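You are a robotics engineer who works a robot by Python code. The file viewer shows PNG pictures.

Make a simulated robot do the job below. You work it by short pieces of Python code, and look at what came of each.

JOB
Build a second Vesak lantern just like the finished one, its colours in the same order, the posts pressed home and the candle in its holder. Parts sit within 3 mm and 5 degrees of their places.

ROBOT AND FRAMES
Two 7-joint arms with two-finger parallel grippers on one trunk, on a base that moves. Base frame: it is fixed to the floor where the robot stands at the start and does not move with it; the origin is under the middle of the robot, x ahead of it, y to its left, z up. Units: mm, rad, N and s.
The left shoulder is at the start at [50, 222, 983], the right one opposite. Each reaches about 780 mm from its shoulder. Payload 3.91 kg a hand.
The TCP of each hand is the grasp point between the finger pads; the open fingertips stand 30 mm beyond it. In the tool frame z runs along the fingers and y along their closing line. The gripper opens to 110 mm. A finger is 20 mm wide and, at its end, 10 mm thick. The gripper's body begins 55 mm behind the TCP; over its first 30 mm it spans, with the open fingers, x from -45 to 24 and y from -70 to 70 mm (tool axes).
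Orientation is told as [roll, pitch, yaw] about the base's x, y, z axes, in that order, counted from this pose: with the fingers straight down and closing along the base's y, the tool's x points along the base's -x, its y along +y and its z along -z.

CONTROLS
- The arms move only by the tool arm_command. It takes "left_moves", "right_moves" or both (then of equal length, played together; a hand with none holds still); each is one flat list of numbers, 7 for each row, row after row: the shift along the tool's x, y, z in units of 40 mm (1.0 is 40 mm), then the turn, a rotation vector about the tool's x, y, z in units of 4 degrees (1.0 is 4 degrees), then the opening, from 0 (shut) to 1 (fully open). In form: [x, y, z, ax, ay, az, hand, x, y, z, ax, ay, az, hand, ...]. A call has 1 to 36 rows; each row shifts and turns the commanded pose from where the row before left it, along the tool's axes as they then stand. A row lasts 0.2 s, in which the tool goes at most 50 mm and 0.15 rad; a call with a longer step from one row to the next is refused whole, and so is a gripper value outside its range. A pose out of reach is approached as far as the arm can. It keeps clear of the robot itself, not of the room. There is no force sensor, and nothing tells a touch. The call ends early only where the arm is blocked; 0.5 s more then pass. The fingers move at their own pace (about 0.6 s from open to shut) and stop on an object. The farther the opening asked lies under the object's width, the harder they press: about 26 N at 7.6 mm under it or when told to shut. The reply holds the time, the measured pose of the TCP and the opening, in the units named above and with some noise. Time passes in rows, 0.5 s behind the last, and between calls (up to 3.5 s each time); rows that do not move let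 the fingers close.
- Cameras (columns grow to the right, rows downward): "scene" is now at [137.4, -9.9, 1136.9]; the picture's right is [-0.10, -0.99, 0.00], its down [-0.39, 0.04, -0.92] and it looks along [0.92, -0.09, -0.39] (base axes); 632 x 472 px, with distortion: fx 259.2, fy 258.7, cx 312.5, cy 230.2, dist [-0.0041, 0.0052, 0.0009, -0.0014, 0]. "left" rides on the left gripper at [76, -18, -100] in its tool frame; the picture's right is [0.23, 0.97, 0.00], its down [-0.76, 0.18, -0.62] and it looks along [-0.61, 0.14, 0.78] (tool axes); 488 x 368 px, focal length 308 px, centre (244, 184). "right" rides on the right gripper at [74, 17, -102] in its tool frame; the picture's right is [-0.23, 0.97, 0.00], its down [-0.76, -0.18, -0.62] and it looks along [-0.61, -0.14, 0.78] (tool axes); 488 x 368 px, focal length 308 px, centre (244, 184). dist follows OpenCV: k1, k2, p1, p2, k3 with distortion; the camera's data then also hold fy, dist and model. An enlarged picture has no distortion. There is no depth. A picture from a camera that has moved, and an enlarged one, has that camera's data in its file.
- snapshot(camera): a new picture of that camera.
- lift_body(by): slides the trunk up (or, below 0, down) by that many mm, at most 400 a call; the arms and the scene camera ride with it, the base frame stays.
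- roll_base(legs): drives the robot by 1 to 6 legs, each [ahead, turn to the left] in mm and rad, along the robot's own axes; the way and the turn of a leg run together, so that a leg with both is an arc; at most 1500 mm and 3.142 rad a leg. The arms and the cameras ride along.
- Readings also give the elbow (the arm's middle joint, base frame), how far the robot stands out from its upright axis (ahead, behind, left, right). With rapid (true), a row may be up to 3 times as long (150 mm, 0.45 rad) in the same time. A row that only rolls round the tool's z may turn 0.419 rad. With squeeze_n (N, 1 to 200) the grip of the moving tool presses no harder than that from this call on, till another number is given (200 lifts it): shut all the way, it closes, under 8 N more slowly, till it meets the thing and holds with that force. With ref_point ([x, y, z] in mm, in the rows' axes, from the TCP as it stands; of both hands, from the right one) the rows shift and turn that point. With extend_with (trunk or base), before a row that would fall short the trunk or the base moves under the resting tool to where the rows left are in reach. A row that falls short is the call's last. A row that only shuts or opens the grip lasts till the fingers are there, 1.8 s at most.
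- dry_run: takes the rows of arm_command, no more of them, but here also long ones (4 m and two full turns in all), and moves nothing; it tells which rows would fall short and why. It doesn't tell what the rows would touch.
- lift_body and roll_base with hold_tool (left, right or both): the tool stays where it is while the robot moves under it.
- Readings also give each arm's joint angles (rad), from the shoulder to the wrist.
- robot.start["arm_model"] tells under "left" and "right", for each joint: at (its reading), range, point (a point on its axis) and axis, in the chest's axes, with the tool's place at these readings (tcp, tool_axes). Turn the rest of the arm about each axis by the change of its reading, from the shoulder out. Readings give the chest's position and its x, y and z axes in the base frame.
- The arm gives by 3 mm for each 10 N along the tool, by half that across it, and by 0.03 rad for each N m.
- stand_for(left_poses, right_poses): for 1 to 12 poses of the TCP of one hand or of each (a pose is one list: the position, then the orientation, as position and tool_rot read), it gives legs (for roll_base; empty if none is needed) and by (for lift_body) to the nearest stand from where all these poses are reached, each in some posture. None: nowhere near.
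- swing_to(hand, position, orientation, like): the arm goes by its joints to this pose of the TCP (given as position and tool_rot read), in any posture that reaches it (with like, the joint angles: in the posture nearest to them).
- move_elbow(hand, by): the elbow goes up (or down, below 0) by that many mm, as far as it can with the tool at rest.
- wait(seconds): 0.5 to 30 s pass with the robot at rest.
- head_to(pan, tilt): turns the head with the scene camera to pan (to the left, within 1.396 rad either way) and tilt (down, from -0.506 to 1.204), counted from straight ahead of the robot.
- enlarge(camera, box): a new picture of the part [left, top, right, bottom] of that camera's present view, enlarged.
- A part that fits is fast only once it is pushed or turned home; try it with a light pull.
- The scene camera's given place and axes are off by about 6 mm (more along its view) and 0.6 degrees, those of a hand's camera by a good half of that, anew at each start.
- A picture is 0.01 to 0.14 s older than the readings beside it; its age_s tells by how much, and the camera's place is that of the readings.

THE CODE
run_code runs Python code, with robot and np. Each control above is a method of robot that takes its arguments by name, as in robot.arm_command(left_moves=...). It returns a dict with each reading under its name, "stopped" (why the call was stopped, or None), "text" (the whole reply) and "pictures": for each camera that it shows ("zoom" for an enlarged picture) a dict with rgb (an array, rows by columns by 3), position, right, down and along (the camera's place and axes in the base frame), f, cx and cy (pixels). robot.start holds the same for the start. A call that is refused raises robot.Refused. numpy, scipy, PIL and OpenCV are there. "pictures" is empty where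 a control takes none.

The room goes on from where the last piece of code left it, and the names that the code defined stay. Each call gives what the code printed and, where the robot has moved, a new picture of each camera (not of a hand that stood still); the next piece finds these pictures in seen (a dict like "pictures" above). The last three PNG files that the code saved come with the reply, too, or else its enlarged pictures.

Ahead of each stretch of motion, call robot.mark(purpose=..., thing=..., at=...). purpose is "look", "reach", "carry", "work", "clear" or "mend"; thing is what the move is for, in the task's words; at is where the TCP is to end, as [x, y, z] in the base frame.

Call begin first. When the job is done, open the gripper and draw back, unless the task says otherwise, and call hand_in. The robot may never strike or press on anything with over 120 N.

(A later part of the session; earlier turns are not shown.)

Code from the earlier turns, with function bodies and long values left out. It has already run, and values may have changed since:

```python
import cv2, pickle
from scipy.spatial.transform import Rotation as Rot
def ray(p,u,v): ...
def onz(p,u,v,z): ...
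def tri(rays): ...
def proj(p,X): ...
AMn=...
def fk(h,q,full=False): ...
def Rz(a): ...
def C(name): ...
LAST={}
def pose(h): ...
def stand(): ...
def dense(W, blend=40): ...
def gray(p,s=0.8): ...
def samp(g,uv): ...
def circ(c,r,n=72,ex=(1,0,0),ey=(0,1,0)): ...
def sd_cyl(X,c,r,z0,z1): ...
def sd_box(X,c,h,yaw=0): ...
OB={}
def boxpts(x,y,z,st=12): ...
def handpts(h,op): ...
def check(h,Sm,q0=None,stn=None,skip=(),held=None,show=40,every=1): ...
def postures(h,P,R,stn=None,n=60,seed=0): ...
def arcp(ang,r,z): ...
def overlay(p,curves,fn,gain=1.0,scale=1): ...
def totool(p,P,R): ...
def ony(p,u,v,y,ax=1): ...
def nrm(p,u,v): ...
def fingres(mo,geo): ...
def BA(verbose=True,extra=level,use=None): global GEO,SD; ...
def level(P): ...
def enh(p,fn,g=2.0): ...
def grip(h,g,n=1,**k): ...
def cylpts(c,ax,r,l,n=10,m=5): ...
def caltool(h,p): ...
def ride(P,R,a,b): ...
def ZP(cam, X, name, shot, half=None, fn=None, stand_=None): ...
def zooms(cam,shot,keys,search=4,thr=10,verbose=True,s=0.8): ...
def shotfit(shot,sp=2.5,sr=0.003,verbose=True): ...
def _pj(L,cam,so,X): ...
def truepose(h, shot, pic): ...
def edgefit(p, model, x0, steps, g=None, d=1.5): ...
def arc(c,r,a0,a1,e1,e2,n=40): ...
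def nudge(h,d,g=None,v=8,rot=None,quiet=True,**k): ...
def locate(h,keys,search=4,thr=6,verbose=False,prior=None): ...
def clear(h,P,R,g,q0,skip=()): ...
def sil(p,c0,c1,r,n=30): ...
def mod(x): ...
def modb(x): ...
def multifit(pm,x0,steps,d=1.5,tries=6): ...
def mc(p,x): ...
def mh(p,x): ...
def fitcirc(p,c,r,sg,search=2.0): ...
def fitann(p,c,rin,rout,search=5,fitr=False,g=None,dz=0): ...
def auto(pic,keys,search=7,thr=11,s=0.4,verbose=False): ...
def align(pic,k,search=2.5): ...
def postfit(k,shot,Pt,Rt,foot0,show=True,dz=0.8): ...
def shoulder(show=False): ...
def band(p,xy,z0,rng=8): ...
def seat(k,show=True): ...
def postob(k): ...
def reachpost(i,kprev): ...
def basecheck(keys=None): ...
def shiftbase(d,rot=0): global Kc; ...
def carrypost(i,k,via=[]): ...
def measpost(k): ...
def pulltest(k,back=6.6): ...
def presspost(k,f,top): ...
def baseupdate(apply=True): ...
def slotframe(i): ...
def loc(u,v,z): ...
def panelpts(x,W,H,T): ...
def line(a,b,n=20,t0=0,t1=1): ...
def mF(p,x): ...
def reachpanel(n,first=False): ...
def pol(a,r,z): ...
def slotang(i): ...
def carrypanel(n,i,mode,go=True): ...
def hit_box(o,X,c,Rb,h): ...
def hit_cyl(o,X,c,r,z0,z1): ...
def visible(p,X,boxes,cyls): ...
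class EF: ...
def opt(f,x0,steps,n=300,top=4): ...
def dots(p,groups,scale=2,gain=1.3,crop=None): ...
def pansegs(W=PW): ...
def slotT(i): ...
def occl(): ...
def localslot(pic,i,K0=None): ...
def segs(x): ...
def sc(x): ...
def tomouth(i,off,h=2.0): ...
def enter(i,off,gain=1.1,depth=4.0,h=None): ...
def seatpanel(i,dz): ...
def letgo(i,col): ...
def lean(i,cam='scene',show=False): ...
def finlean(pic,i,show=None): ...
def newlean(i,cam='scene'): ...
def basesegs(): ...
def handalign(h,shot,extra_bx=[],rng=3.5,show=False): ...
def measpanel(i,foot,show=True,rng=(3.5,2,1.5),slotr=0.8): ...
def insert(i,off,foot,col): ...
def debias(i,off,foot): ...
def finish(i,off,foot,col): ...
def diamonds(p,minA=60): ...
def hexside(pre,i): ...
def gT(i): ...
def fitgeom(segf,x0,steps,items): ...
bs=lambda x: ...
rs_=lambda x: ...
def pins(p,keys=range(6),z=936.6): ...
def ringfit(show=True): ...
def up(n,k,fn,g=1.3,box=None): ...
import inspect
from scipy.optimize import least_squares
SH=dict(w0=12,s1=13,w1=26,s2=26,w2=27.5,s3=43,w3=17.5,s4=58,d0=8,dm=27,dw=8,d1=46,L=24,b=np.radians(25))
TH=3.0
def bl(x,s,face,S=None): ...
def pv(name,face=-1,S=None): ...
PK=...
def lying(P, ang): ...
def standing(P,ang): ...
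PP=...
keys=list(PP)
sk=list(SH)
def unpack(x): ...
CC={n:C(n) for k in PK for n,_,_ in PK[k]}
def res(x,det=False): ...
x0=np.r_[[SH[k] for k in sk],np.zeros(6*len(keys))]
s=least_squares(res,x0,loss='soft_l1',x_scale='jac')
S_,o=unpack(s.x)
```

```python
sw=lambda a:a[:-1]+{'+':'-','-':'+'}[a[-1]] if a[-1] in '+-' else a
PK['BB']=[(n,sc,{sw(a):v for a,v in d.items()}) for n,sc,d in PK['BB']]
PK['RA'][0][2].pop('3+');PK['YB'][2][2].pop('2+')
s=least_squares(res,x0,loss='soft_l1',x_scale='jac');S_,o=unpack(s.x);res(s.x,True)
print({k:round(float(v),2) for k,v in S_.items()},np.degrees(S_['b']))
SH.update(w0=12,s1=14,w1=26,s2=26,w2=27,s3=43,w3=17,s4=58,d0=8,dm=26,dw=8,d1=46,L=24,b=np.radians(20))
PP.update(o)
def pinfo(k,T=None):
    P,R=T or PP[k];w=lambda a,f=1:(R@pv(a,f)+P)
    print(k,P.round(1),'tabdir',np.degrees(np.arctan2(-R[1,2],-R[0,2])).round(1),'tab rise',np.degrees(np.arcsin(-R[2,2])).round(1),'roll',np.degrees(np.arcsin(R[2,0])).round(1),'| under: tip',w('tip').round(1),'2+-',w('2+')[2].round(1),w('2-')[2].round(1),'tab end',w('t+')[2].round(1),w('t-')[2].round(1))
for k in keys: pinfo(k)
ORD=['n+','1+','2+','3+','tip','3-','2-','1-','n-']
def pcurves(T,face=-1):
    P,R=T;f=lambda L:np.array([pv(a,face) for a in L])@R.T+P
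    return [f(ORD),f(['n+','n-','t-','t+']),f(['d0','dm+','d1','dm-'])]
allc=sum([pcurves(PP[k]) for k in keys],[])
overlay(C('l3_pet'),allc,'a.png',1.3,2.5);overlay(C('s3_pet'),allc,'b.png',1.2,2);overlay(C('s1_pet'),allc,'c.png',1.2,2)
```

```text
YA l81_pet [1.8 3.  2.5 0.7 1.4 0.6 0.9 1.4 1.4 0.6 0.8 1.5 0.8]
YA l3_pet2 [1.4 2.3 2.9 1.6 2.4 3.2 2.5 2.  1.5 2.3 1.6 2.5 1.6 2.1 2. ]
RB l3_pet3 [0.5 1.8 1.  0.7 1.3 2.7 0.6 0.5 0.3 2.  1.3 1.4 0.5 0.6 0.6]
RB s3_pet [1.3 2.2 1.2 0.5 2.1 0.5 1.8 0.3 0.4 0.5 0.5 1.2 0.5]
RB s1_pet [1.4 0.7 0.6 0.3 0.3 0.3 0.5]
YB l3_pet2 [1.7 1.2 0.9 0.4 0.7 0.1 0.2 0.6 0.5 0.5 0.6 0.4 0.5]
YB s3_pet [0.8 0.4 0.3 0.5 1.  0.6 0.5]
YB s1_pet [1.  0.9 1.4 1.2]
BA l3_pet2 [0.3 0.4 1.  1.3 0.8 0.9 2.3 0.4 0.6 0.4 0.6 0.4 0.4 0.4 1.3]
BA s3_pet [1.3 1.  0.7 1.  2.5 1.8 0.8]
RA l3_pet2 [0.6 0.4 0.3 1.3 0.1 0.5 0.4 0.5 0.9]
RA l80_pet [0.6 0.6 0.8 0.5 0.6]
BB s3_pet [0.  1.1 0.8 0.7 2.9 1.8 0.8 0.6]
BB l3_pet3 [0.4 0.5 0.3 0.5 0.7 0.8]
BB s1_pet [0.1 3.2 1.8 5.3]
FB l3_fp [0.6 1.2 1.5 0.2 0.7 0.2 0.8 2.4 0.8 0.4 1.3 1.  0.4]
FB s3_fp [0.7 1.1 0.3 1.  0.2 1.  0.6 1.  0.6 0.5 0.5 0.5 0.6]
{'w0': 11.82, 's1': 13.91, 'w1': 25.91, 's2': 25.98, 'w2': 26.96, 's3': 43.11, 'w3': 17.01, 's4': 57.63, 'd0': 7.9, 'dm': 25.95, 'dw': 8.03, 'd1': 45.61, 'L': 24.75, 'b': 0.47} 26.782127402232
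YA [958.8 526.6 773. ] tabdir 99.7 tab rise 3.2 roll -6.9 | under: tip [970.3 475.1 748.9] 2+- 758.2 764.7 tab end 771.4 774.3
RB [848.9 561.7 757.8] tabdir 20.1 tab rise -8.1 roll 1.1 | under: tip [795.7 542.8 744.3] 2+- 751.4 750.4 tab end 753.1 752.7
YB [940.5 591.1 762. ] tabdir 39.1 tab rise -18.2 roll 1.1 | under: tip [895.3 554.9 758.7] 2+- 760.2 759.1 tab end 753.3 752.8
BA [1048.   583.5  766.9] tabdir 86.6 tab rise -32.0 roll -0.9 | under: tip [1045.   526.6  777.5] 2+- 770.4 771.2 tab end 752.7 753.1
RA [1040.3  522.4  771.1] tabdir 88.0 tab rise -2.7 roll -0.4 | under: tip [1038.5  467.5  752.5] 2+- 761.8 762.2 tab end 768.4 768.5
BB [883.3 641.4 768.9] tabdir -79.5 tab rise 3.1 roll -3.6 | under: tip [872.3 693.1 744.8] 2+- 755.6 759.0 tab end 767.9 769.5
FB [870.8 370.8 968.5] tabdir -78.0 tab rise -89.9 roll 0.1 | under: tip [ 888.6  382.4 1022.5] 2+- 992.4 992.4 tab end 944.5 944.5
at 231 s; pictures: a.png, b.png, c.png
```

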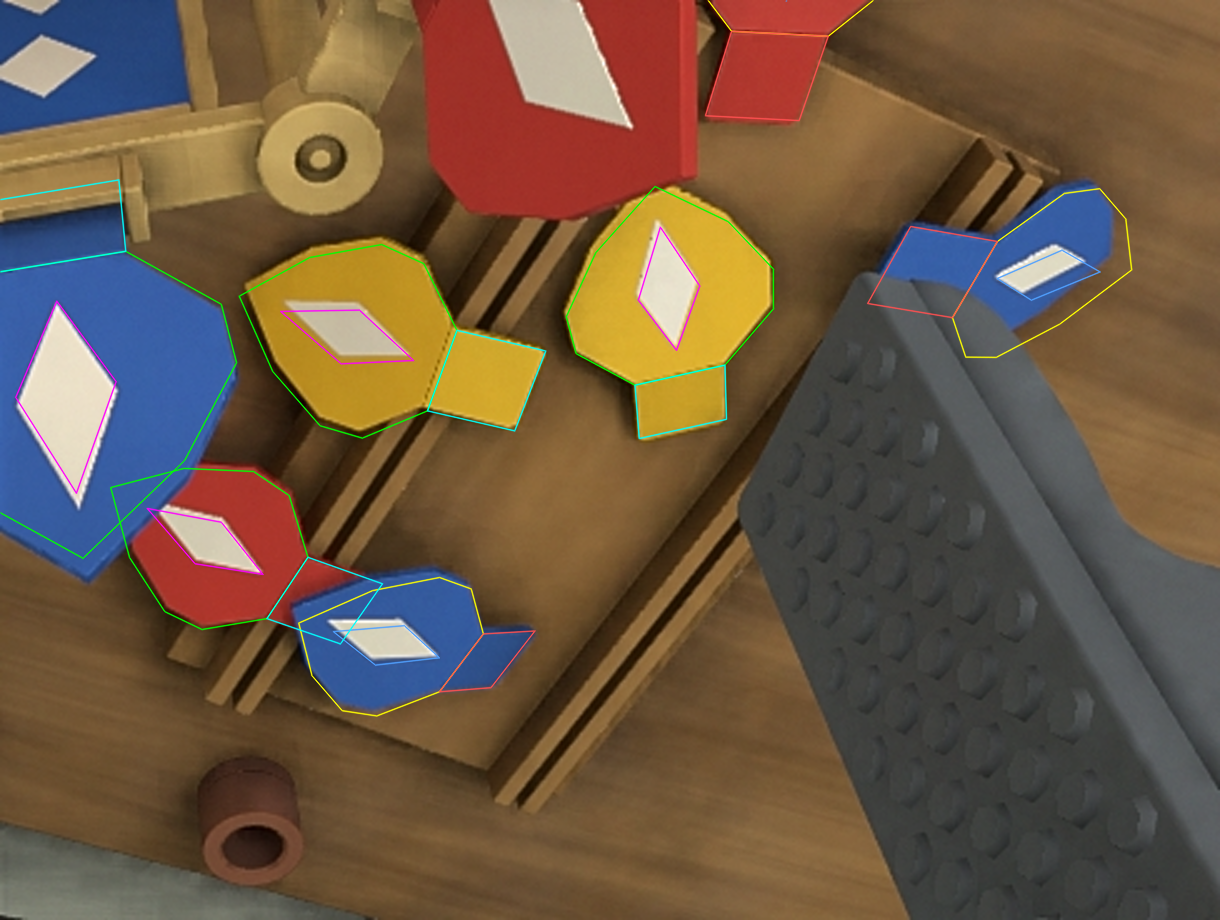

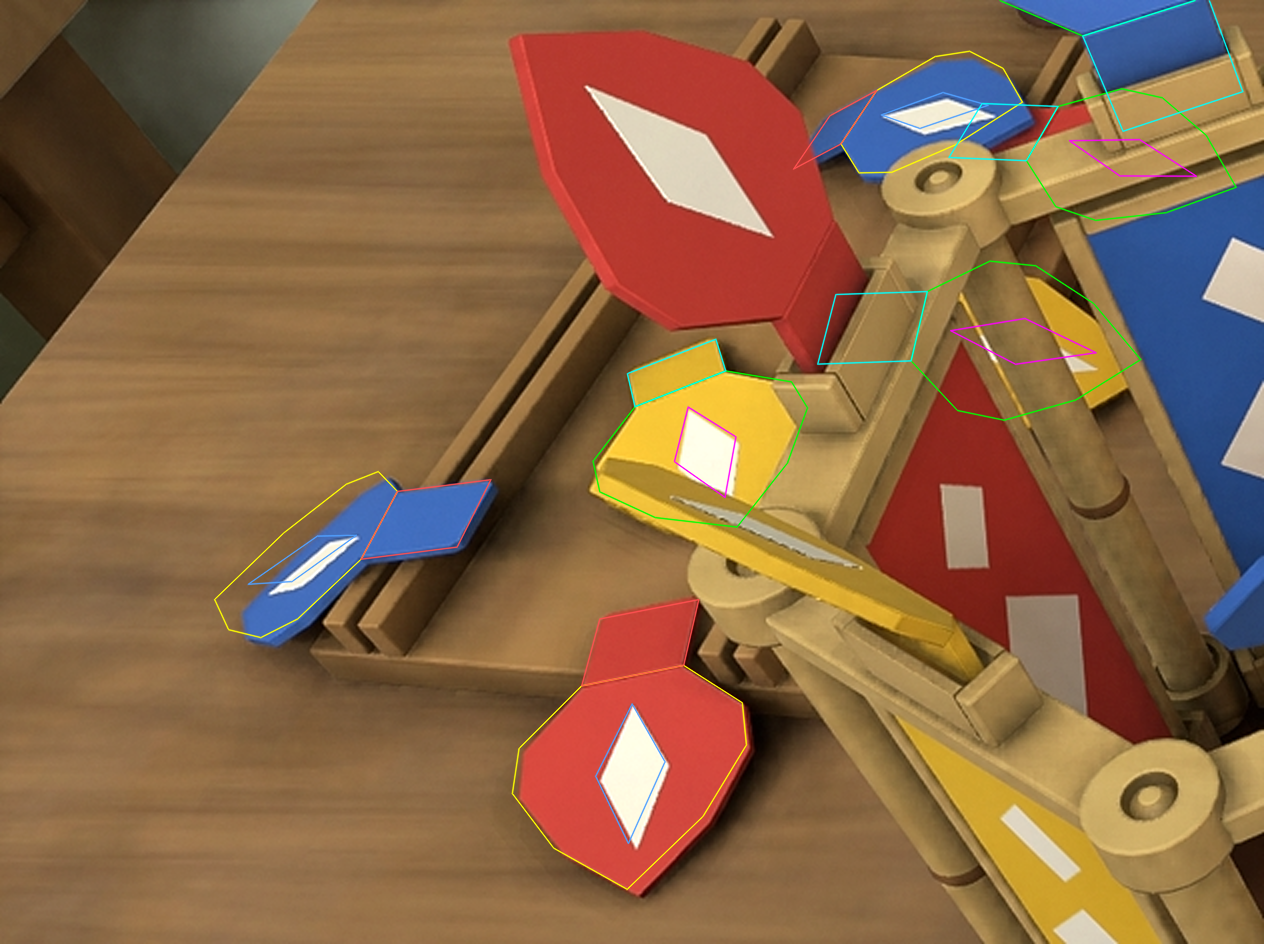

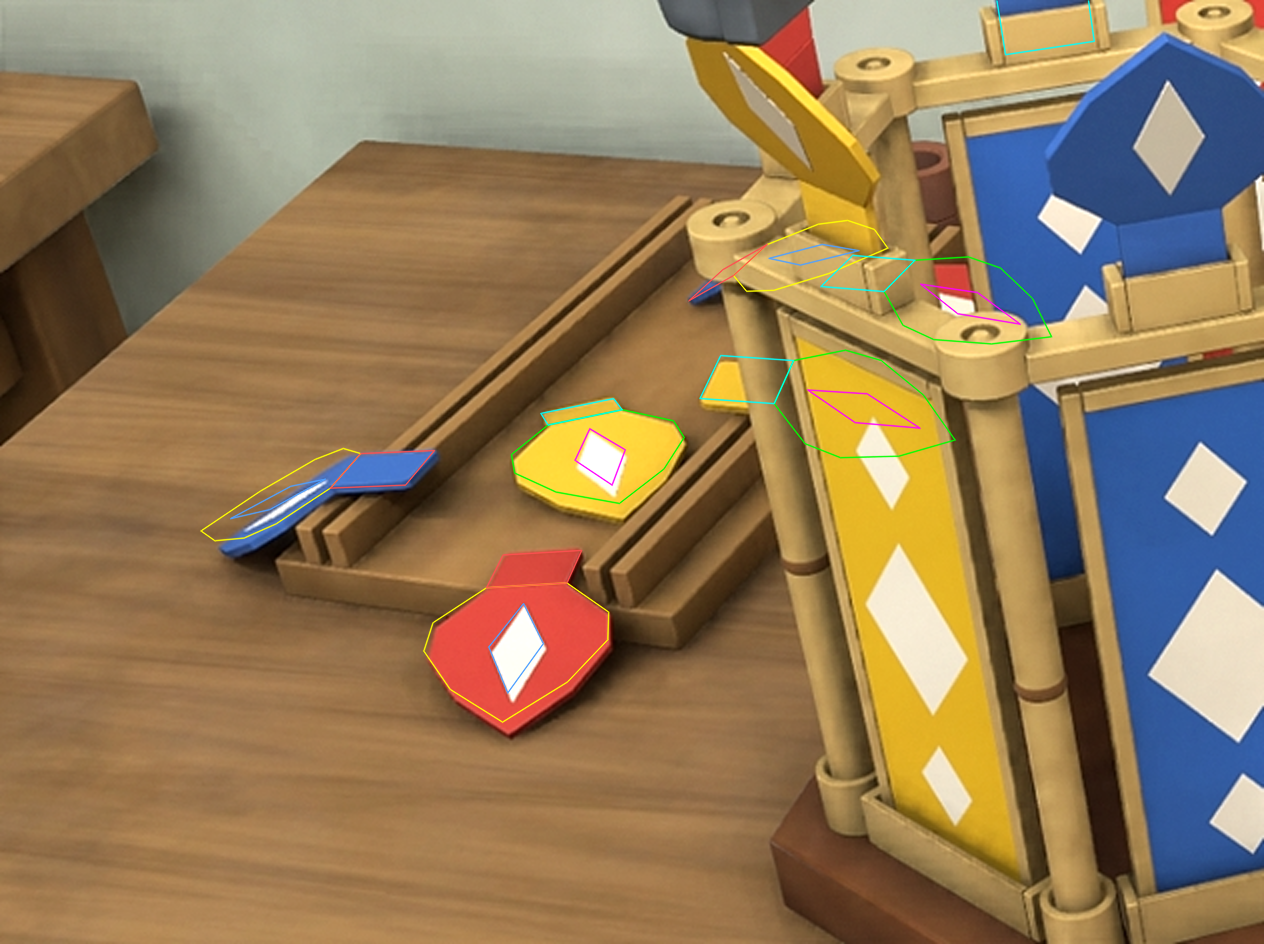

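```python
from scipy.ndimage import map_coordinates
SH.update(b=np.radians(26),L=24.5)
COL={'Y':'yellow','R':'red','B':'blue','F':'blue'}
def hue_ok(c,col):
    r,g,b=c.T;m=c.max(1)+1e-6
    if col=='red': return (r>1.9*g)&(r>1.9*b)&(r>40)
    if col=='blue': return (b>1.5*r)&(b>1.15*g)&(b>35)
    if col=='yellow': return (r>2.7*b)&(g>2.1*b)&(g>0.62*r)&(r>50)
    if col=='white': return (c.min(1)>0.68*m)&(m>70)
def pedges(p,T,S,step=2.0,part=None):
    # list of (name a,name b,face,t,kind)
    P,R=T;cam=R.T@(p['position']-P);b=S['b'];nb=np.array([0,np.cos(b),-np.sin(b)]);fb=1 if cam@nb>0 else -1
    E=[]
    out=['n+','1+','2+','3+','tip','3-','2-','1-','n-','t-','t+']
    for a,c in zip(out,out[1:]+out[:1]):
        tab='t' in(a[0]+c[0]) and 'tip' not in(a,c)
        if part=='blade' and tab: continue
        A,B=pv(a,0,S),pv(c,0,S);nf=np.array([0,1.,0]) if tab else nb;d=(B-A)/np.linalg.norm(B-A);no=np.cross(nf,d)
        cen=np.array([0,0,-12.]) if tab else bl(0,26,0,S)
        if no@(A-cen)<0:no=-no
        v=cam-(A+B)/2;f=1 if v@nf>0 else -1
        face=-f if v@no>0 else f
        n=max(2,int(np.linalg.norm(B-A)/step))
        for t in np.linspace(.15,.85,n): E.append((a,c,face,t,'sil',no))
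    dd=['d0','dm+','d1','dm-']
    if abs(cam@nb)/np.linalg.norm(cam)>0.12:
      for a,c in zip(dd,dd[1:]+dd[:1]):
        A,B=pv(a,0,S),pv(c,0,S);d=(B-A)/np.linalg.norm(B-A);no=np.cross(nb,d)
        if no@(A-bl(0,26,0,S))<0:no=-no
        for t in np.linspace(.2,.8,8): E.append((a,c,fb*1.1,t,'dia',no))
    return E
def epts(E,S):
    c={}
    def g(a,f):
        if (a,f) not in c:c[a,f]=pv(a,f,S)
        return c[a,f]
    A=np.array([g(e[0],e[2]) for e in E]);B=np.array([g(e[1],e[2]) for e in E]);t=np.array([e[3] for e in E])[:,None]
    return A+(B-A)*t,B-A
def pmeasure(p,T,col,S,rad,part=None):
    E=pedges(p,T,S,part=part);P,R=T;X,D=epts(E,S);Xw=X@R.T+P
    ok=(Xw-p['position'])@p['along']>20
    uv=proj(p,Xw);d=proj(p,Xw+D@R.T*0.01)-uv;d/=np.linalg.norm(d,axis=1)[:,None]+1e-9;n=np.c_[-d[:,1],d[:,0]]
    no=proj(p,Xw+np.array([e[5] for e in E])@R.T*0.1)-uv;n*=np.sign((n*no).sum(1))[:,None]
    im=p.setdefault('_f',cv2.GaussianBlur(p['rgb'].astype(np.float32),(0,0),0.6));H,W=im.shape[:2]
    ts=np.arange(-rad-3,rad+3.01,0.25);Q=uv[:,None]+n[:,None]*ts[None,:,None]
    ok&=(Q[...,0].min(1)>0)&(Q[...,0].max(1)<W-1)&(Q[...,1].min(1)>0)&(Q[...,1].max(1)<H-1)
    pr=np.stack([map_coordinates(im[...,c],[Q[...,1],Q[...,0]],order=1,mode='nearest') for c in range(3)],-1)
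    keepE=[];pts=[];ns=[]
    for i,e in enumerate(E):
        if not ok[i]: continue
        c=pr[i];ins=hue_ok(c,'white' if e[4]=='dia' else col)
        j=np.where(ins[:-1]&~ins[1:])[0];j=j[(j>=10)&(j<len(ts)-11)]
        if e[4]=='dia': j=[a for a in j if hue_ok(c[a+10][None],col)[0]]
        else: j=[a for a in j if not ins[a+4:a+11].any() and ins[a-4] and not (hue_ok(c[a+10][None],'white')[0] and c[a+10].min()>170)]
        if len(j)==0: continue
        a=min(j,key=lambda a:abs(ts[a]));lo,hi=a-8,a+9;ci,co=c[lo],c[hi];w=co-ci
        if np.linalg.norm(w)<18: continue
        f=(c[lo:hi+1]-ci)@w/(w@w);k=np.where((f[:-1]<.5)&(f[1:]>=.5))[0]
        if len(k)==0: continue
        k=k[np.argmin(abs(k-8))];t=ts[lo+k]+.25*(.5-f[k])/(f[k+1]-f[k])
        keepE.append(e);pts.append(uv[i]+n[i]*t);ns.append(n[i])
    return keepE,np.array(pts).reshape(-1,2),np.array(ns).reshape(-1,2)
def presid(p,T,S,M):
    E,pts,ns=M
    if not E: return np.zeros(0)
    return ((proj(p,epts(E,S)[0]@T[1].T+T[0])-pts)*ns).sum(1)
def addT(T,v): return T[0]+v[:3],Rot.from_rotvec(v[3:]).as_matrix()@T[1]
def petfit(pics,T,col,rads=(8,5,3,2.5),prior=(20,0.3),S=None,verbose=True,W=None,part=None):
    S=S or SH;T0=T;v=np.zeros(6)
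    for rad in rads:
        Ms=[pmeasure(p,addT(T0,v),col,S,rad,part) for p in pics]
        def f(v):
            Tn=addT(T0,v);return np.concatenate([presid(p,Tn,S,M) for p,M in zip(pics,Ms)]+[W(Tn) if W else np.r_[v[:3]/prior[0],v[3:]/prior[1]]])
        s=least_squares(f,v,loss='cauchy',f_scale=max(0.5,rad/5),x_scale=[1,1,1,.02,.02,.02]);v=s.x
    Tn=addT(T0,v);cov=np.linalg.inv(s.jac.T@s.jac);sd=np.sqrt(np.diag(cov))*0.5
    if verbose: print(' fit',[(len(M[0]),round(float(np.median(np.abs(presid(p,Tn,S,M)))),2) if M[0] else None) for p,M in zip(pics,Ms)],'moved',v[:3].round(1),np.degrees(v[3:]).round(1),'sd',sd[:3].round(2),np.degrees(sd[3:]).round(2))
    return Tn
VP={'YA':['l81_pet','l3_pet2','l70_pet','l80_pet'],'RB':['l3_pet3','s3_pet','s1_pet'],'YB':['l3_pet2','l3_pet3','s3_pet','s1_pet'],'BA':['l3_pet2','s3_pet','l80_pet'],'RA':['l3_pet2','l80_pet','l70_pet'],'BB':['s3_pet','l3_pet3','s1_pet'],'FB':['l3_fp','s3_fp']}
CC={n:C(n) for k in VP for n in VP[k]}
for k in keys: PP[k]=petfit([CC[n] for n in VP[k]],PP[k],COL[k[0]],rads=(4,3,2.5));pinfo(k)
# joint refinement of the shape
for it in range(2):
    MM={(k,n):pmeasure(CC[n],PP[k],COL[k[0]],SH,2.5) for k in keys for n in VP[k]}
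    def f(x):
        S,o=unpack(x);return np.concatenate([presid(CC[n],o[k],S,MM[k,n]) for k,n in MM])
    s=least_squares(f,np.r_[[SH[k] for k in sk],np.zeros(6*len(keys))],loss='cauchy',f_scale=.7,x_scale='jac',max_nfev=15);S_,o=unpack(s.x);SH.update(S_);PP.update(o)
    print({k:round(float(v),2) for k,v in S_.items()},np.degrees(S_['b']))
for k in keys: pinfo(k)
allc=sum([pcurves(PP[k]) for k in keys],[])
overlay(C('l3_pet'),allc,'a.png',1.3,2.5);overlay(C('s3_pet'),allc,'b.png',1.2,2)
```

```text
fit [(101, 1.21), (131, 0.42), (69, 1.46), (58, 0.39)] moved [-0.3 -0.6 -0.2] [ 1.4 -0.6 -0.4] sd [0.04 0.08 0.07] [0.21 0.24 0.13]
YA [958.5 526.1 772.8] tabdir 99.4 tab rise 4.5 roll -7.7 | under: tip [970.2 478.1 742.3] 2+- 754.8 762.0 tab end 771.6 774.9
 fit [(130, 0.36), (138, 0.22), (138, 0.37)] moved [-0.   0.   0.3] [-2.2 -1.1 -0.7] sd [0.09 0.09 0.13] [0.2  0.19 0.13]
RB [848.9 561.8 758. ] tabdir 19.0 tab rise -7.8 roll -1.3 | under: tip [797.4 543.4 738.5] 2+- 747.9 749.1 tab end 752.9 753.5
 fit [(132, 0.27), (132, 0.21), (91, 0.21), (129, 0.27)] moved [0.1 0.3 0.1] [-0.8 -1.3 -0. ] sd [0.08 0.08 0.1 ] [0.22 0.19 0.07]
YB [940.6 591.3 762.1] tabdir 38.7 tab rise -17.6 roll -0.3 | under: tip [896.  555.5 752.1] 2+- 756.7 756.9 tab end 753.1 753.3
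 fit [(138, 0.29), (112, 0.23), (16, 0.69)] moved [-0.4 -0.1  0.7] [ 0.6  1.9 -0.1] sd [0.15 0.12 0.19] [0.14 0.18 0.2 ]
BA [1047.7  583.4  767.6] tabdir 87.8 tab rise -31.5 roll 1.1 | under: tip [1044.8  525.6  771.7] 2+- 769.1 768.1 tab end 753.7 753.3
 fit [(90, 0.21), (49, 0.36), (16, 1.48)] moved [0.2 0.  0.5] [-1.2  1.5 -0.4] sd [0.07 0.1  0.12] [0.31 0.29 0.18]
RA [1040.5  522.4  771.6] tabdir 87.7 tab rise -4.0 roll 1.0 | under: tip [1037.8  469.3  748.4] 2+- 760.9 759.9 tab end 768.6 768.2
 fit [(136, 0.2), (104, 0.27), (97, 0.24)] moved [ 0.1 -0.4  0.3] [-1.8  2.4 -1.5] sd [0.08 0.11 0.11] [0.06 0.1  0.12]
BB [883.4 641.1 769.2] tabdir -80.8 tab rise 4.5 roll -6.3 | under: tip [872.6 689.2 738.7] 2+- 751.8 757.8 tab end 768.3 771.0
 fit [(123, 0.3), (116, 0.4)] moved [0.1 0.1 0.2] [ 0.8 -1.4  0.1] sd [0.09 0.06 0.09] [0.09 0.21 0.24]
FB [870.9 370.9 968.7] tabdir 25.4 tab rise -88.4 roll 0.2 | under: tip [ 892.1  384.9 1020.9] 2+- 991.9 991.7 tab end 944.3 944.2
{'w0': 11.89, 's1': 14.13, 'w1': 25.93, 's2': 25.95, 'w2': 26.92, 's3': 42.81, 'w3': 17.02, 's4': 57.91, 'd0': 7.95, 'dm': 26.15, 'dw': 8.07, 'd1': 46.36, 'L': 25.11, 'b': 0.43} 24.39330194996128
{'w0': 11.89, 's1': 14.12, 'w1': 25.92, 's2': 25.96, 'w2': 26.92, 's3': 42.82, 'w3': 17.01, 's4': 57.89, 'd0': 7.95, 'dm': 26.14, 'dw': 8.06, 'd1': 46.34, 'L': 25.16, 'b': 0.43} 24.367797424243843
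YA [958.6 525.7 772.4] tabdir 99.3 tab rise 6.0 roll -8.2 | under: tip [970.1 477.7 742.1] 2+- 754.3 761.9 tab end 771.9 775.3
RB [848.9 561.9 757.6] tabdir 19.8 tab rise -7.6 roll -0.5 | under: tip [797.3 543.1 739.4] 2+- 748.4 748.9 tab end 752.6 752.9
YB [940.6 591.4 761.7] tabdir 38.6 tab rise -17.3 roll -0.4 | under: tip [896.  555.5 753.1] 2+- 756.9 757.2 tab end 752.7 752.9
BA [1047.7  583.1  767.4] tabdir 86.8 tab rise -31.0 roll 0.4 | under: tip [1044.3  525.5  772.6] 2+- 769.0 768.7 tab end 753.2 753.1
RA [1040.4  522.5  771.4] tabdir 87.8 tab rise -2.3 roll 0.4 | under: tip [1038.2  469.5  748.3] 2+- 760.5 760.1 tab end 769.0 768.8
BB [883.2 641.1 769.1] tabdir -81.1 tab rise 6.0 roll -6.1 | under: tip [872.9 689.3 738.7] 2+- 751.9 757.7 tab end 769.0 771.6
FB [870.6 370.7 969. ] tabdir -150.3 tab rise -89.3 roll -0.0 | under: tip [ 892.2  384.9 1020.8] 2+- 991.9 991.9 tab end 943.8 943.8
at 231 s; pictures: a.png, b.png
```

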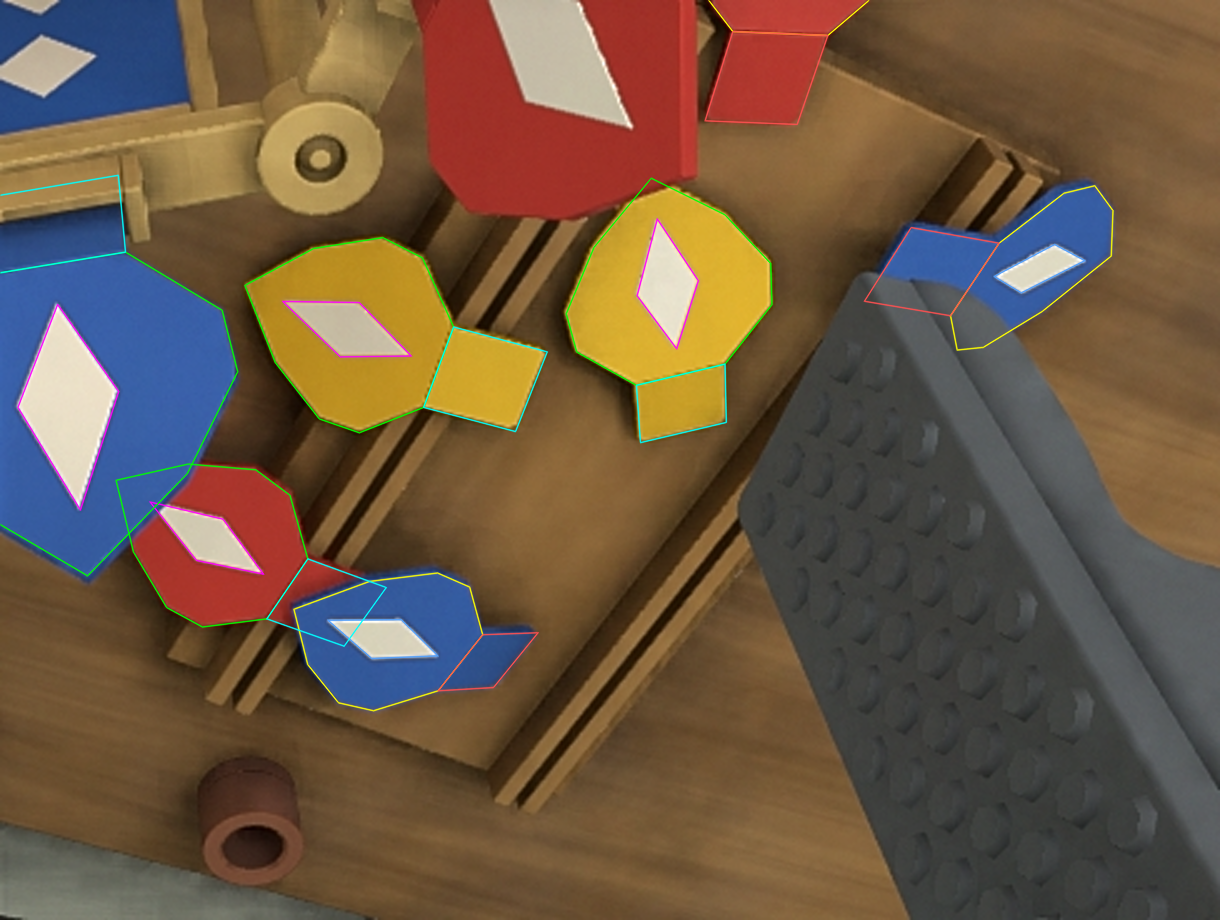

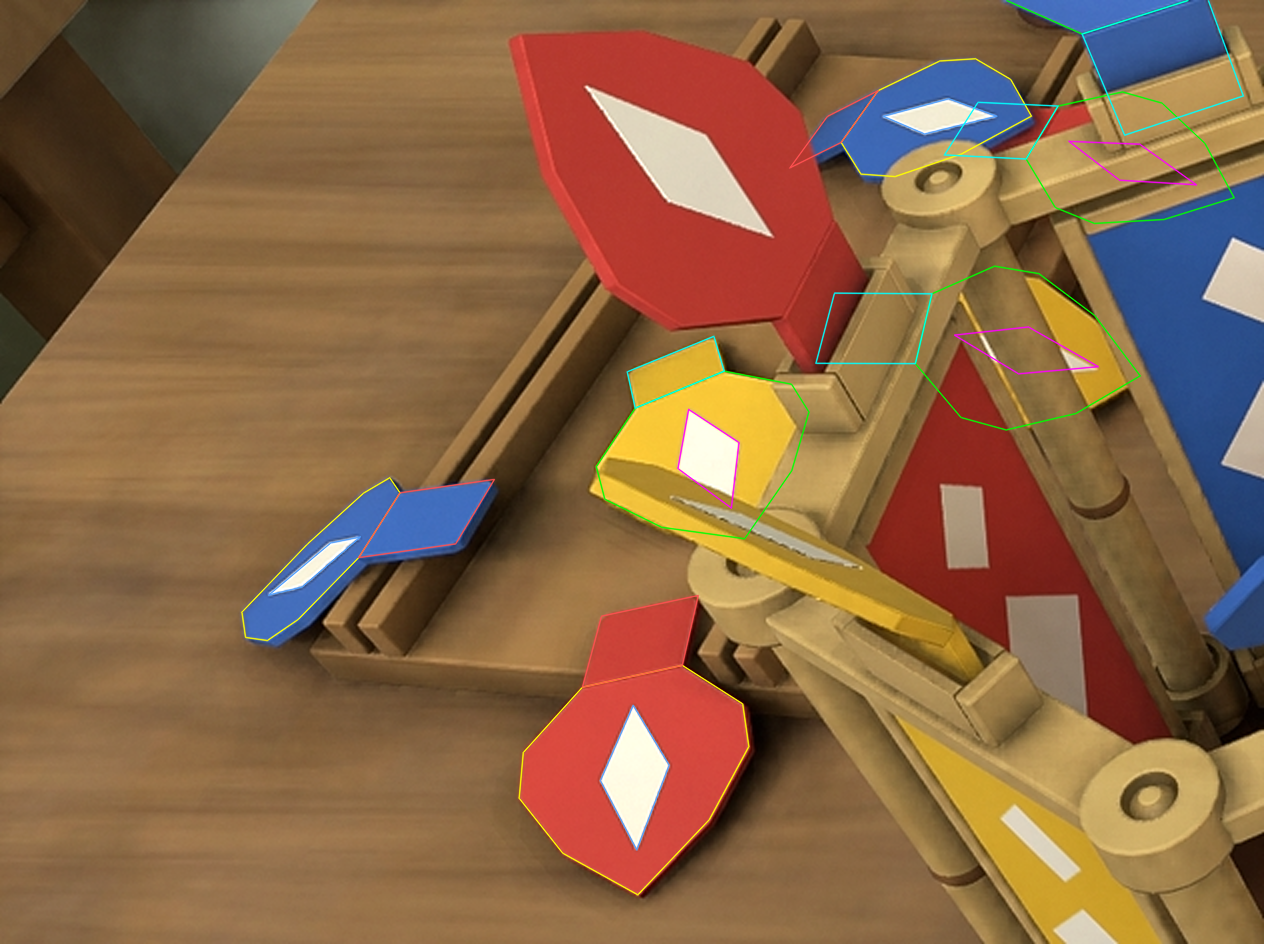

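```python
SH.update(w0=12,s1=14,w1=26,s2=26,w2=27,s3=43,w3=17,s4=58,d0=8,dm=26,dw=8,d1=46.2,L=25,b=np.radians(25))
for k in keys: PP[k]=petfit([CC[n] for n in VP[k]],PP[k],COL[k[0]],rads=(2.5,),verbose=False)
def rr(n,sc,u,v): return ray(C(n),(u+.5)/sc-.5,(v+.5)/sc-.5)
print('left rail front outer top',tri([rr('s3_pet',2,325,626),rr('s1_pet',2,296,529),rr('l3_pet3',2.5,790,549)]))
print('left rail front inner top',tri([rr('s3_pet',2,384,627),rr('s1_pet',2,340,533),rr('l3_pet3',2.5,737,553)]))
print('left rail far inner top',tri([rr('s3_pet',2,805,20),rr('l3_pet',2.5,496,799)]))
print('left rail far outer top',tri([rr('s3_pet',2,759,17),rr('l3_pet',2.5,536,812),rr('s1_pet',2,678,196)]))
print('plate front left',tri([rr('s3_pet',2,313,651),rr('s1_pet',2,276,560)]))
def oz(n,sc,u,v,z): return onz(C(n),(u+.5)/sc-.5,(v+.5)/sc-.5,z).round(1)
for z in (766.7,768.7):
  print(z,[oz('s3_pet',2,*a,z) for a in [(325,626),(384,627),(759,17),(805,20),(700,653),(762,655)]],[oz('s1_pet',2,*a,z) for a in [(583,568),(627,573)]],[oz('l3_pet',2.5,*a,z) for a in [(207,699),(248,714),(496,799),(536,812)]])
print([oz('s1_pet',2,*a,752.7) for a in [(276,560),(677,617)]],[oz('l3_pet',2.5,*a,752.7) for a in [(168,657),(488,768)]])
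```

```text
left rail front outer top (array([847.61, 634.01, 771.79]), [np.float64(2.1123622850855854), np.float64(2.063991142679605), np.float64(2.7925757262593467)])
left rail front inner top (array([853.6 , 625.42, 766.86]), [np.float64(0.35729100974170347), np.float64(0.8318778965062124), np.float64(1.145966657966756)])
left rail far inner top (array([1092.77,  621.68,  766.7 ]), [np.float64(0.44016967100989496), np.float64(0.4401696710097294)])
left rail far outer top (array([1092.52,  635.85,  767.06]), [np.float64(0.3905148519112105), np.float64(0.37077777992312044), np.float64(0.5232675801856711)])
plate front left (array([854.63, 653.83, 752.44]), [np.float64(0.16476802299046295), np.float64(0.16476802299050192)])
766.7 [array([853.1, 641.3, 766.7]), array([853.8, 626.1, 766.7]), array([1093.5,  636.7,  766.7]), array([1093. ,  621.3,  766.7]), array([851.5, 541.8, 766.7]), array([851.9, 525.9, 766.7])] [array([850.7, 541.7, 766.7]), array([850.9, 527. , 766.7])] [array([1090.5,  521.6,  766.7]), array([1091.1,  535.6,  766.7]), array([1092.5,  622. ,  766.7]), array([1092.5,  636.3,  766.7])]
768.7 [array([851.8, 639.3, 768.7]), array([852.5, 624.2, 768.7]), array([1091.2,  634.8,  768.7]), array([1090.7,  619.5,  768.7]), array([850.2, 540.3, 768.7]), array([850.6, 524.4, 768.7])] [array([848. , 539.7, 768.7]), array([848.1, 525.1, 768.7])] [array([1089. ,  520.7,  768.7]), array([1089.6,  534.6,  768.7]), array([1091.1,  620.8,  768.7]), array([1091.1,  635. ,  768.7])]
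[array([854.4, 653.8, 752.7]), array([850.3, 513.2, 752.7])] [array([1090.3,  509.5,  752.7]), array([1092.2,  621.7,  752.7])]
at 231 s; pictures: none, as the robot has not moved
```

```python
for h in ('left','right'):
    print(h,AMn[h]['rg'].round(2).tolist());p,R_,pts,axs=fk(h,AMn[h]['at'],True);print(pts.round(0).tolist(),p.round(0));print(np.linalg.norm(pts[3]-pts[1]),np.linalg.norm(pts[5]-pts[3]),np.linalg.norm(p-pts[5]))
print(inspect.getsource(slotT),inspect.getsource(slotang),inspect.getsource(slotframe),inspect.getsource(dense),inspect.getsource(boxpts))
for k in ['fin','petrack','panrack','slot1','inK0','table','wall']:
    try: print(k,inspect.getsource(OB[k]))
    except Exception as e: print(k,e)
print([k for k in LAST]);print(LAST.get('stands out'),LAST.get('trunk travel'))
print(robot.start['text'])
```

```text
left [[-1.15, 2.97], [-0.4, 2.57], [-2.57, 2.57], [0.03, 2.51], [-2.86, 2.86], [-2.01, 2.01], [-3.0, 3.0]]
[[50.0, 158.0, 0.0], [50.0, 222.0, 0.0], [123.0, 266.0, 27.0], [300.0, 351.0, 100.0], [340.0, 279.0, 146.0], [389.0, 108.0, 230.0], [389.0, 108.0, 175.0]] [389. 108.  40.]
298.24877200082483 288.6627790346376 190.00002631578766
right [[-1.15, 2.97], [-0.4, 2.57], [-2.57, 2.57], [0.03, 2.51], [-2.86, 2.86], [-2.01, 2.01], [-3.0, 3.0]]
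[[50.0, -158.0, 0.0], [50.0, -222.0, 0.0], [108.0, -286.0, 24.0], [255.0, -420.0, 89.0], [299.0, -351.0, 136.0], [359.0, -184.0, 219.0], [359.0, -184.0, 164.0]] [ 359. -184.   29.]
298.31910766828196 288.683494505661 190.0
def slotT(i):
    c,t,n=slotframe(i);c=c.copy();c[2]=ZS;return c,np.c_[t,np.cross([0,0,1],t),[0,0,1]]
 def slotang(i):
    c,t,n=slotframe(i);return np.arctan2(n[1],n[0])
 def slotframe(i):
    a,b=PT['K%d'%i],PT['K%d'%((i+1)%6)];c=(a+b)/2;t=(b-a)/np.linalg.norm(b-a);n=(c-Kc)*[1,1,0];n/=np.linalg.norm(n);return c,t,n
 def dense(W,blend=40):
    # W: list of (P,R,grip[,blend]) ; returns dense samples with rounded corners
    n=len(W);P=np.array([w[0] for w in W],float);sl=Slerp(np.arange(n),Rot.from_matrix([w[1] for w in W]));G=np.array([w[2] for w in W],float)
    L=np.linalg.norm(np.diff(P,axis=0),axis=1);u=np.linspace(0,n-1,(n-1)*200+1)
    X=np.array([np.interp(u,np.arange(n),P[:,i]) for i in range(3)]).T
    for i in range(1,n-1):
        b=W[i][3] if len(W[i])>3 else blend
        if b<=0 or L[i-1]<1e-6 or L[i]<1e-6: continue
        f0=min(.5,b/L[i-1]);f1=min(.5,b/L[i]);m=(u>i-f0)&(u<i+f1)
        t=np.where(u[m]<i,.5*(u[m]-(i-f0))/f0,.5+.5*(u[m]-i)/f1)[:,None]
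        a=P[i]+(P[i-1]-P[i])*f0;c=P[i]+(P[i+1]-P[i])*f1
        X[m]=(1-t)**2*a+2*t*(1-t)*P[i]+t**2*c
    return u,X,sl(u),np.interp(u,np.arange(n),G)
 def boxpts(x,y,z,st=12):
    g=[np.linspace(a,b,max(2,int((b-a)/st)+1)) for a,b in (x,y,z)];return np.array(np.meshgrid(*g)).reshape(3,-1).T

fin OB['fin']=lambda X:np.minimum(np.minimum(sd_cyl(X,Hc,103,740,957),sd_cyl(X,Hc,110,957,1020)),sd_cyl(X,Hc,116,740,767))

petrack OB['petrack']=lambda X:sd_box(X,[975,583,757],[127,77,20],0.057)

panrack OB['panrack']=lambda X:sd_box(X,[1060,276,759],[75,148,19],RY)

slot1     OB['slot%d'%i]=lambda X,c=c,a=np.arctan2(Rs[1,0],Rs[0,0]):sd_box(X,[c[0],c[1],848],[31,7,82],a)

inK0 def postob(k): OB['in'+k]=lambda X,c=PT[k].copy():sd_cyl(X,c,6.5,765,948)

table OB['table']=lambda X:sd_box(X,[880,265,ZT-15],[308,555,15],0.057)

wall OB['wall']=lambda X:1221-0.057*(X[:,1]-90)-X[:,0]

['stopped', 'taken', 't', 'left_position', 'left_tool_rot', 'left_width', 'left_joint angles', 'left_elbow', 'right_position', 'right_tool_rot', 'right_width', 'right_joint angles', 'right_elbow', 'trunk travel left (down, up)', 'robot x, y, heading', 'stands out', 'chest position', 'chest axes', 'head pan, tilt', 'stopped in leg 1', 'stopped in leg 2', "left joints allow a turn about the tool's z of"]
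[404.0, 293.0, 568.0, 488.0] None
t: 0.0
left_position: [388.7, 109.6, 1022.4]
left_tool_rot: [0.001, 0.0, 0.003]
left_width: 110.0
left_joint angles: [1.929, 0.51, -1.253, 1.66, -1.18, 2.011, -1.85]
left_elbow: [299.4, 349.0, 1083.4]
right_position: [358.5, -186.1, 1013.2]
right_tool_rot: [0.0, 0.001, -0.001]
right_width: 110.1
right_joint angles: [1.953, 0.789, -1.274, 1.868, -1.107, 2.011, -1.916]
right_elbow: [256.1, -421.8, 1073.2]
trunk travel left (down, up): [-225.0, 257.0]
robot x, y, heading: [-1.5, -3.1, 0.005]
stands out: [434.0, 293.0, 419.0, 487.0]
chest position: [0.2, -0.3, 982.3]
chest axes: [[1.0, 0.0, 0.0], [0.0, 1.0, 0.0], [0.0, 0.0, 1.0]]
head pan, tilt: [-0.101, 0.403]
at 231 s; pictures: none, as the robot has not moved
```

```python
def _rot(w,a):
    a=np.atleast_1d(a);return Rot.from_rotvec(a[:,None]*w).as_matrix()
def _sp1(w,u,v):
    up_=u-np.sum(u*w,-1,keepdims=True)*w;vp=v-np.sum(v*w,-1,keepdims=True)*w
    return np.arctan2(np.cross(up_,vp)@w,np.sum(up_*vp,-1))
def _dec(ws,R):
    w1,w2,w3=ws;v=R@w3;c=w1@w2;al=(c*(w2@w3)-v@w1)/(c*c-1);be=(c*(v@w1)-w2@w3)/(c*c-1);cr=np.cross(w1,w2)
    g=np.sqrt(np.clip((1-al**2-be**2-2*al*be*c)/(cr@cr),0,None));out=[]
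    for s in(1,-1):
        z=al[:,None]*w1+be*np.ones_like(al)[:,None].ravel()[:,None]*w2 if False else al[:,None]*w1+be[:,None]*w2+s*g[:,None]*cr
        a2=_sp1(w2,np.tile(w3,(len(z),1)),z);a1=_sp1(w1,z,v);R12=_rot(w1,a1)@_rot(w2,a2);R3=R12.transpose(0,2,1)@R
        u=np.cross(w3,[.3,.5,.8]);a3=_sp1(w3,np.tile(u,(len(z),1)),R3@u);out.append(np.c_[a1,a2,a3])
    return out
ARM={}
for h in('left','right'):
    p_,R_,pts,axs=fk(h,AMn[h]['at'],True);ARM[h]=dict(S=pts[1],E=pts[3],W=pts[5],ax=axs/np.linalg.norm(axs,axis=1)[:,None],R=R_,off=R_.T@(pts[5]-p_))
    a=np.linspace(0.03,2.51,200);Wq=pts[3]+_rot(axs[3],a-AMn[h]['at'][3])@(pts[5]-pts[3]);ARM[h]['q4']=a;ARM[h]['d']=np.linalg.norm(Wq-pts[1],axis=1)
PSI=np.linspace(-np.pi,np.pi,72,endpoint=False)
def allik(h,P,R,stn):
    A=ARM[h];c=np.array([stn[0],stn[1],stn[3]]);Rs=Rz(stn[2]);Pc=Rs.T@(P-c);Rc=Rs.T@R;W=Pc+Rc@A['off'];d=np.linalg.norm(W-A['S']);at=np.array(AMn[h]['at']);rg=AMn[h]['rg']
    if d>A['d'][0] or d<A['d'][-1]: return d,np.zeros((0,7)),np.zeros(0),np.zeros((0,3))
    q4=np.interp(-d,-A['d'],A['q4']);R4=_rot(A['ax'][3],q4-at[3])[0];W0=A['E']+R4@(A['W']-A['E'])-A['S'];n=(W-A['S'])/d
    Ra=Rot.align_vectors([n],[W0/np.linalg.norm(W0)])[0].as_matrix();Rsh=_rot(n,PSI)@Ra
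    Rw=(Rsh@R4).transpose(0,2,1)@Rc@A['R'].T;El=(Rsh@(A['E']-A['S'])+A['S'])@Rs.T+c
    Q=np.vstack([np.c_[a+at[:3],np.full(len(PSI),q4),b+at[4:]] for a in _dec(A['ax'][:3],Rsh) for b in _dec(A['ax'][4:],Rw)])
    mid=rg.mean(1);Q=(Q-mid+np.pi)%(2*np.pi)-np.pi+mid;m=np.minimum(Q-rg[:,0],rg[:,1]-Q).min(1);El=np.tile(El,(4,1))
    return d,Q,m,El
def bestik(h,P,R,stn,zmin=None):
    d,Q,m,El=allik(h,P,R,stn)
    if len(Q)==0: return d,-9,None,None
    mm=m if zmin is None else np.where(El[:,2]>zmin,m,-9);i=np.argmax(mm);return d,mm[i],Q[i],El[i]
d,m,q,e=bestik('left',*pose('left'),stand());print(d,m,q,e,fk('left',q)[0],fk('left',LAST['left_joint angles'])[0],ARM['left']['d'][[0,-1]])
# seated petal poses
RINGOFF=np.array([-0.7,0.4,0])
def seatT(i):
    c,t,n=slotframe(i);nn=np.cross([0,0,1],t);nn*=np.sign(nn@n);c=c+RINGOFF;c[2]=944.2+25
    return standing(c,np.arctan2(nn[1],nn[0]))
def faceG(side=1,sg=30,phi=0,x=0):
    # tool pose in the petal frame: fingertips at s=sg, fingers along the blade towards the tab; phi turns it in the blade's plane
    b=SH['b'];u=np.array([0,np.sin(b),np.cos(b)]);nb=np.array([0,np.cos(b),-np.sin(b)]);z=-(u*np.cos(phi)+np.array([1,0,0])*np.sin(phi));y=side*nb
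    return bl(x,sg+10,0)-z*20,np.c_[np.cross(y,z),y,z]
def edgeG(side=1,sg=20,sig=0.,depth=6):
    # side=1: camera on the tip's side. sig: lean of the hand towards the tab, from the blade's normal
    b=SH['b'];u=np.array([0,np.sin(b),np.cos(b)]);nb=np.array([0,np.cos(b),-np.sin(b)]);z=nb*np.cos(sig)+u*np.sin(sig);xx=side*(u*np.cos(sig)-nb*np.sin(sig))
    return bl(0,sg,0)-z*(30-depth),np.c_[xx,np.cross(z,xx),z]
mul=lambda A,B:(A[0]+A[1]@B[0],A[1]@B[1]);inv=lambda A:(-A[1].T@A[0],A[1].T)
def slope(k): u=PP[k][1]@bl(0,1,0);return np.arcsin(-u[2])
def edgedist(x,y): return (596.7-0.0568*(y+280.8)-x)*np.cos(0.057)
def mkstand(y,th,z,extra=6):
    a=abs(th-0.057);d=154.5*np.cos(a)+183*np.sin(a)+extra
    return (596.7-0.0568*(y+280.8)-d/np.cos(.057),y,th,z)
for stn in [mkstand(y,th,z) for z in(1100,1165) for y in (300,) for th in(-0.5,-0.3,-0.1,0.057,0.25,0.45)]:
    a=[k+' %d'%bestik('left',*mul(PP[k],edgeG(1,20,slope(k))),stn)[0] for k in keys[:6]]
    b=[]
    for i in range(6):
        r=[bestik('right',*mul(seatT(i),faceG(sd)),stn) for sd in(1,-1)];b.append('%d: %d %.2f/%.2f'%(i,r[0][0],r[0][1],r[1][1]))
    print(np.round(stn,2),a,b)
```

```text
326.45361079747676 0.41440817018572007 [ 2.3   0.03  2.13  2.1  -2.11 -0.81 -0.93] [ 670.36   14.01 1355.14] [ 268.43  465.23 -191.67] [ 268.28  464.48 -193.54] [586.08 220.09]
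[ 329.44  300.     -0.5  1100.  ] ['YA 474', 'RB 384', 'YB 475', 'BA 588', 'RA 577', 'BB 481'] ['0: 759 -9.00/-9.00', '1: 710 -9.00/-9.00', '2: 545 0.61/0.58', '3: 400 0.74/0.74', '4: 481 0.37/0.36', '5: 663 -9.00/-9.00']
[ 348.65  300.     -0.3  1100.  ] ['YA 490', 'RB 396', 'YB 486', 'BA 602', 'RA 593', 'BB 487'] ['0: 695 -9.00/-9.00', '1: 647 -9.00/-9.00', '2: 484 0.63/0.63', '3: 338 0.46/0.46', '4: 422 0.57/0.57', '5: 602 -9.00/-9.00']
[ 376.19  300.     -0.1  1100.  ] ['YA 503', 'RB 406', 'YB 497', 'BA 614', 'RA 607', 'BB 494'] ['0: 623 -9.00/-9.00', '1: 580 0.12/0.12', '2: 422 0.57/0.57', '3: 271 0.20/0.19', '4: 354 0.49/0.49', '5: 532 0.25/0.25']
[ 402.95  300.      0.06 1100.  ] ['YA 511', 'RB 413', 'YB 503', 'BA 621', 'RA 615', 'BB 499'] ['0: 563 0.14/0.14', '1: 526 0.24/0.24', '2: 376 0.63/0.63', '3: 218 -9.00/-9.00', '4: 296 0.30/0.30', '5: 472 0.28/0.28']
[ 370.67  300.      0.25 1100.  ] ['YA 585', 'RB 485', 'YB 576', 'BA 696', 'RA 690', 'BB 569'] ['0: 555 0.19/0.19', '1: 524 0.34/0.34', '2: 380 0.62/0.62', '3: 217 -9.00/-9.00', '4: 284 0.25/0.25', '5: 460 0.22/0.22']
[ 344.55  300.      0.45 1100.  ] ['YA 655', 'RB 554', 'YB 646', 'BA 766', 'RA 760', 'BB 638'] ['0: 546 0.25/0.25', '1: 525 0.37/0.37', '2: 387 0.53/0.53', '3: 218 -9.00/-9.00', '4: 266 0.18/0.18', '5: 443 0.23/0.23']
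[ 329.44  300.     -0.5  1165.  ] ['YA 495', 'RB 412', 'YB 496', 'BA 604', 'RA 594', 'BB 502'] ['0: 753 -9.00/-9.00', '1: 704 -9.00/-9.00', '2: 537 0.70/0.66', '3: 390 0.69/0.69', '4: 473 0.37/0.37', '5: 657 -9.00/-9.00']
[ 348.65  300.     -0.3  1165.  ] ['YA 510', 'RB 422', 'YB 507', 'BA 618', 'RA 610', 'BB 508'] ['0: 689 -9.00/-9.00', '1: 641 -9.00/-9.00', '2: 476 0.74/0.74', '3: 326 0.41/0.41', '4: 412 0.57/0.57', '5: 596 -9.00/-9.00']
[ 376.19  300.     -0.1  1165.  ] ['YA 523', 'RB 432', 'YB 517', 'BA 629', 'RA 623', 'BB 514'] ['0: 616 -9.00/-9.00', '1: 572 0.26/0.26', '2: 412 0.69/0.69', '3: 255 0.14/0.14', '4: 342 0.48/0.48', '5: 524 0.33/0.33']
[ 402.95  300.      0.06 1165.  ] ['YA 531', 'RB 438', 'YB 523', 'BA 636', 'RA 631', 'BB 519'] ['0: 555 0.22/0.22', '1: 518 0.36/0.36', '2: 365 0.58/0.58', '3: 199 -9.00/-9.00', '4: 282 0.24/0.24', '5: 463 0.35/0.35']
[ 370.67  300.      0.25 1165.  ] ['YA 603', 'RB 507', 'YB 594', 'BA 709', 'RA 704', 'BB 587'] ['0: 548 0.30/0.30', '1: 517 0.38/0.38', '2: 369 0.60/0.60', '3: 197 -9.00/-9.00', '4: 269 0.19/0.19', '5: 451 0.28/0.28']
[ 344.55  300.      0.45 1165.  ] ['YA 670', 'RB 573', 'YB 662', 'BA 779', 'RA 773', 'BB 654'] ['0: 539 0.35/0.35', '1: 517 0.49/0.49', '2: 376 0.63/0.63', '3: 199 -9.00/-9.00', '4: 251 0.12/0.12', '5: 434 0.29/0.29']
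at 231 s; pictures: none, as the robot has not moved
```

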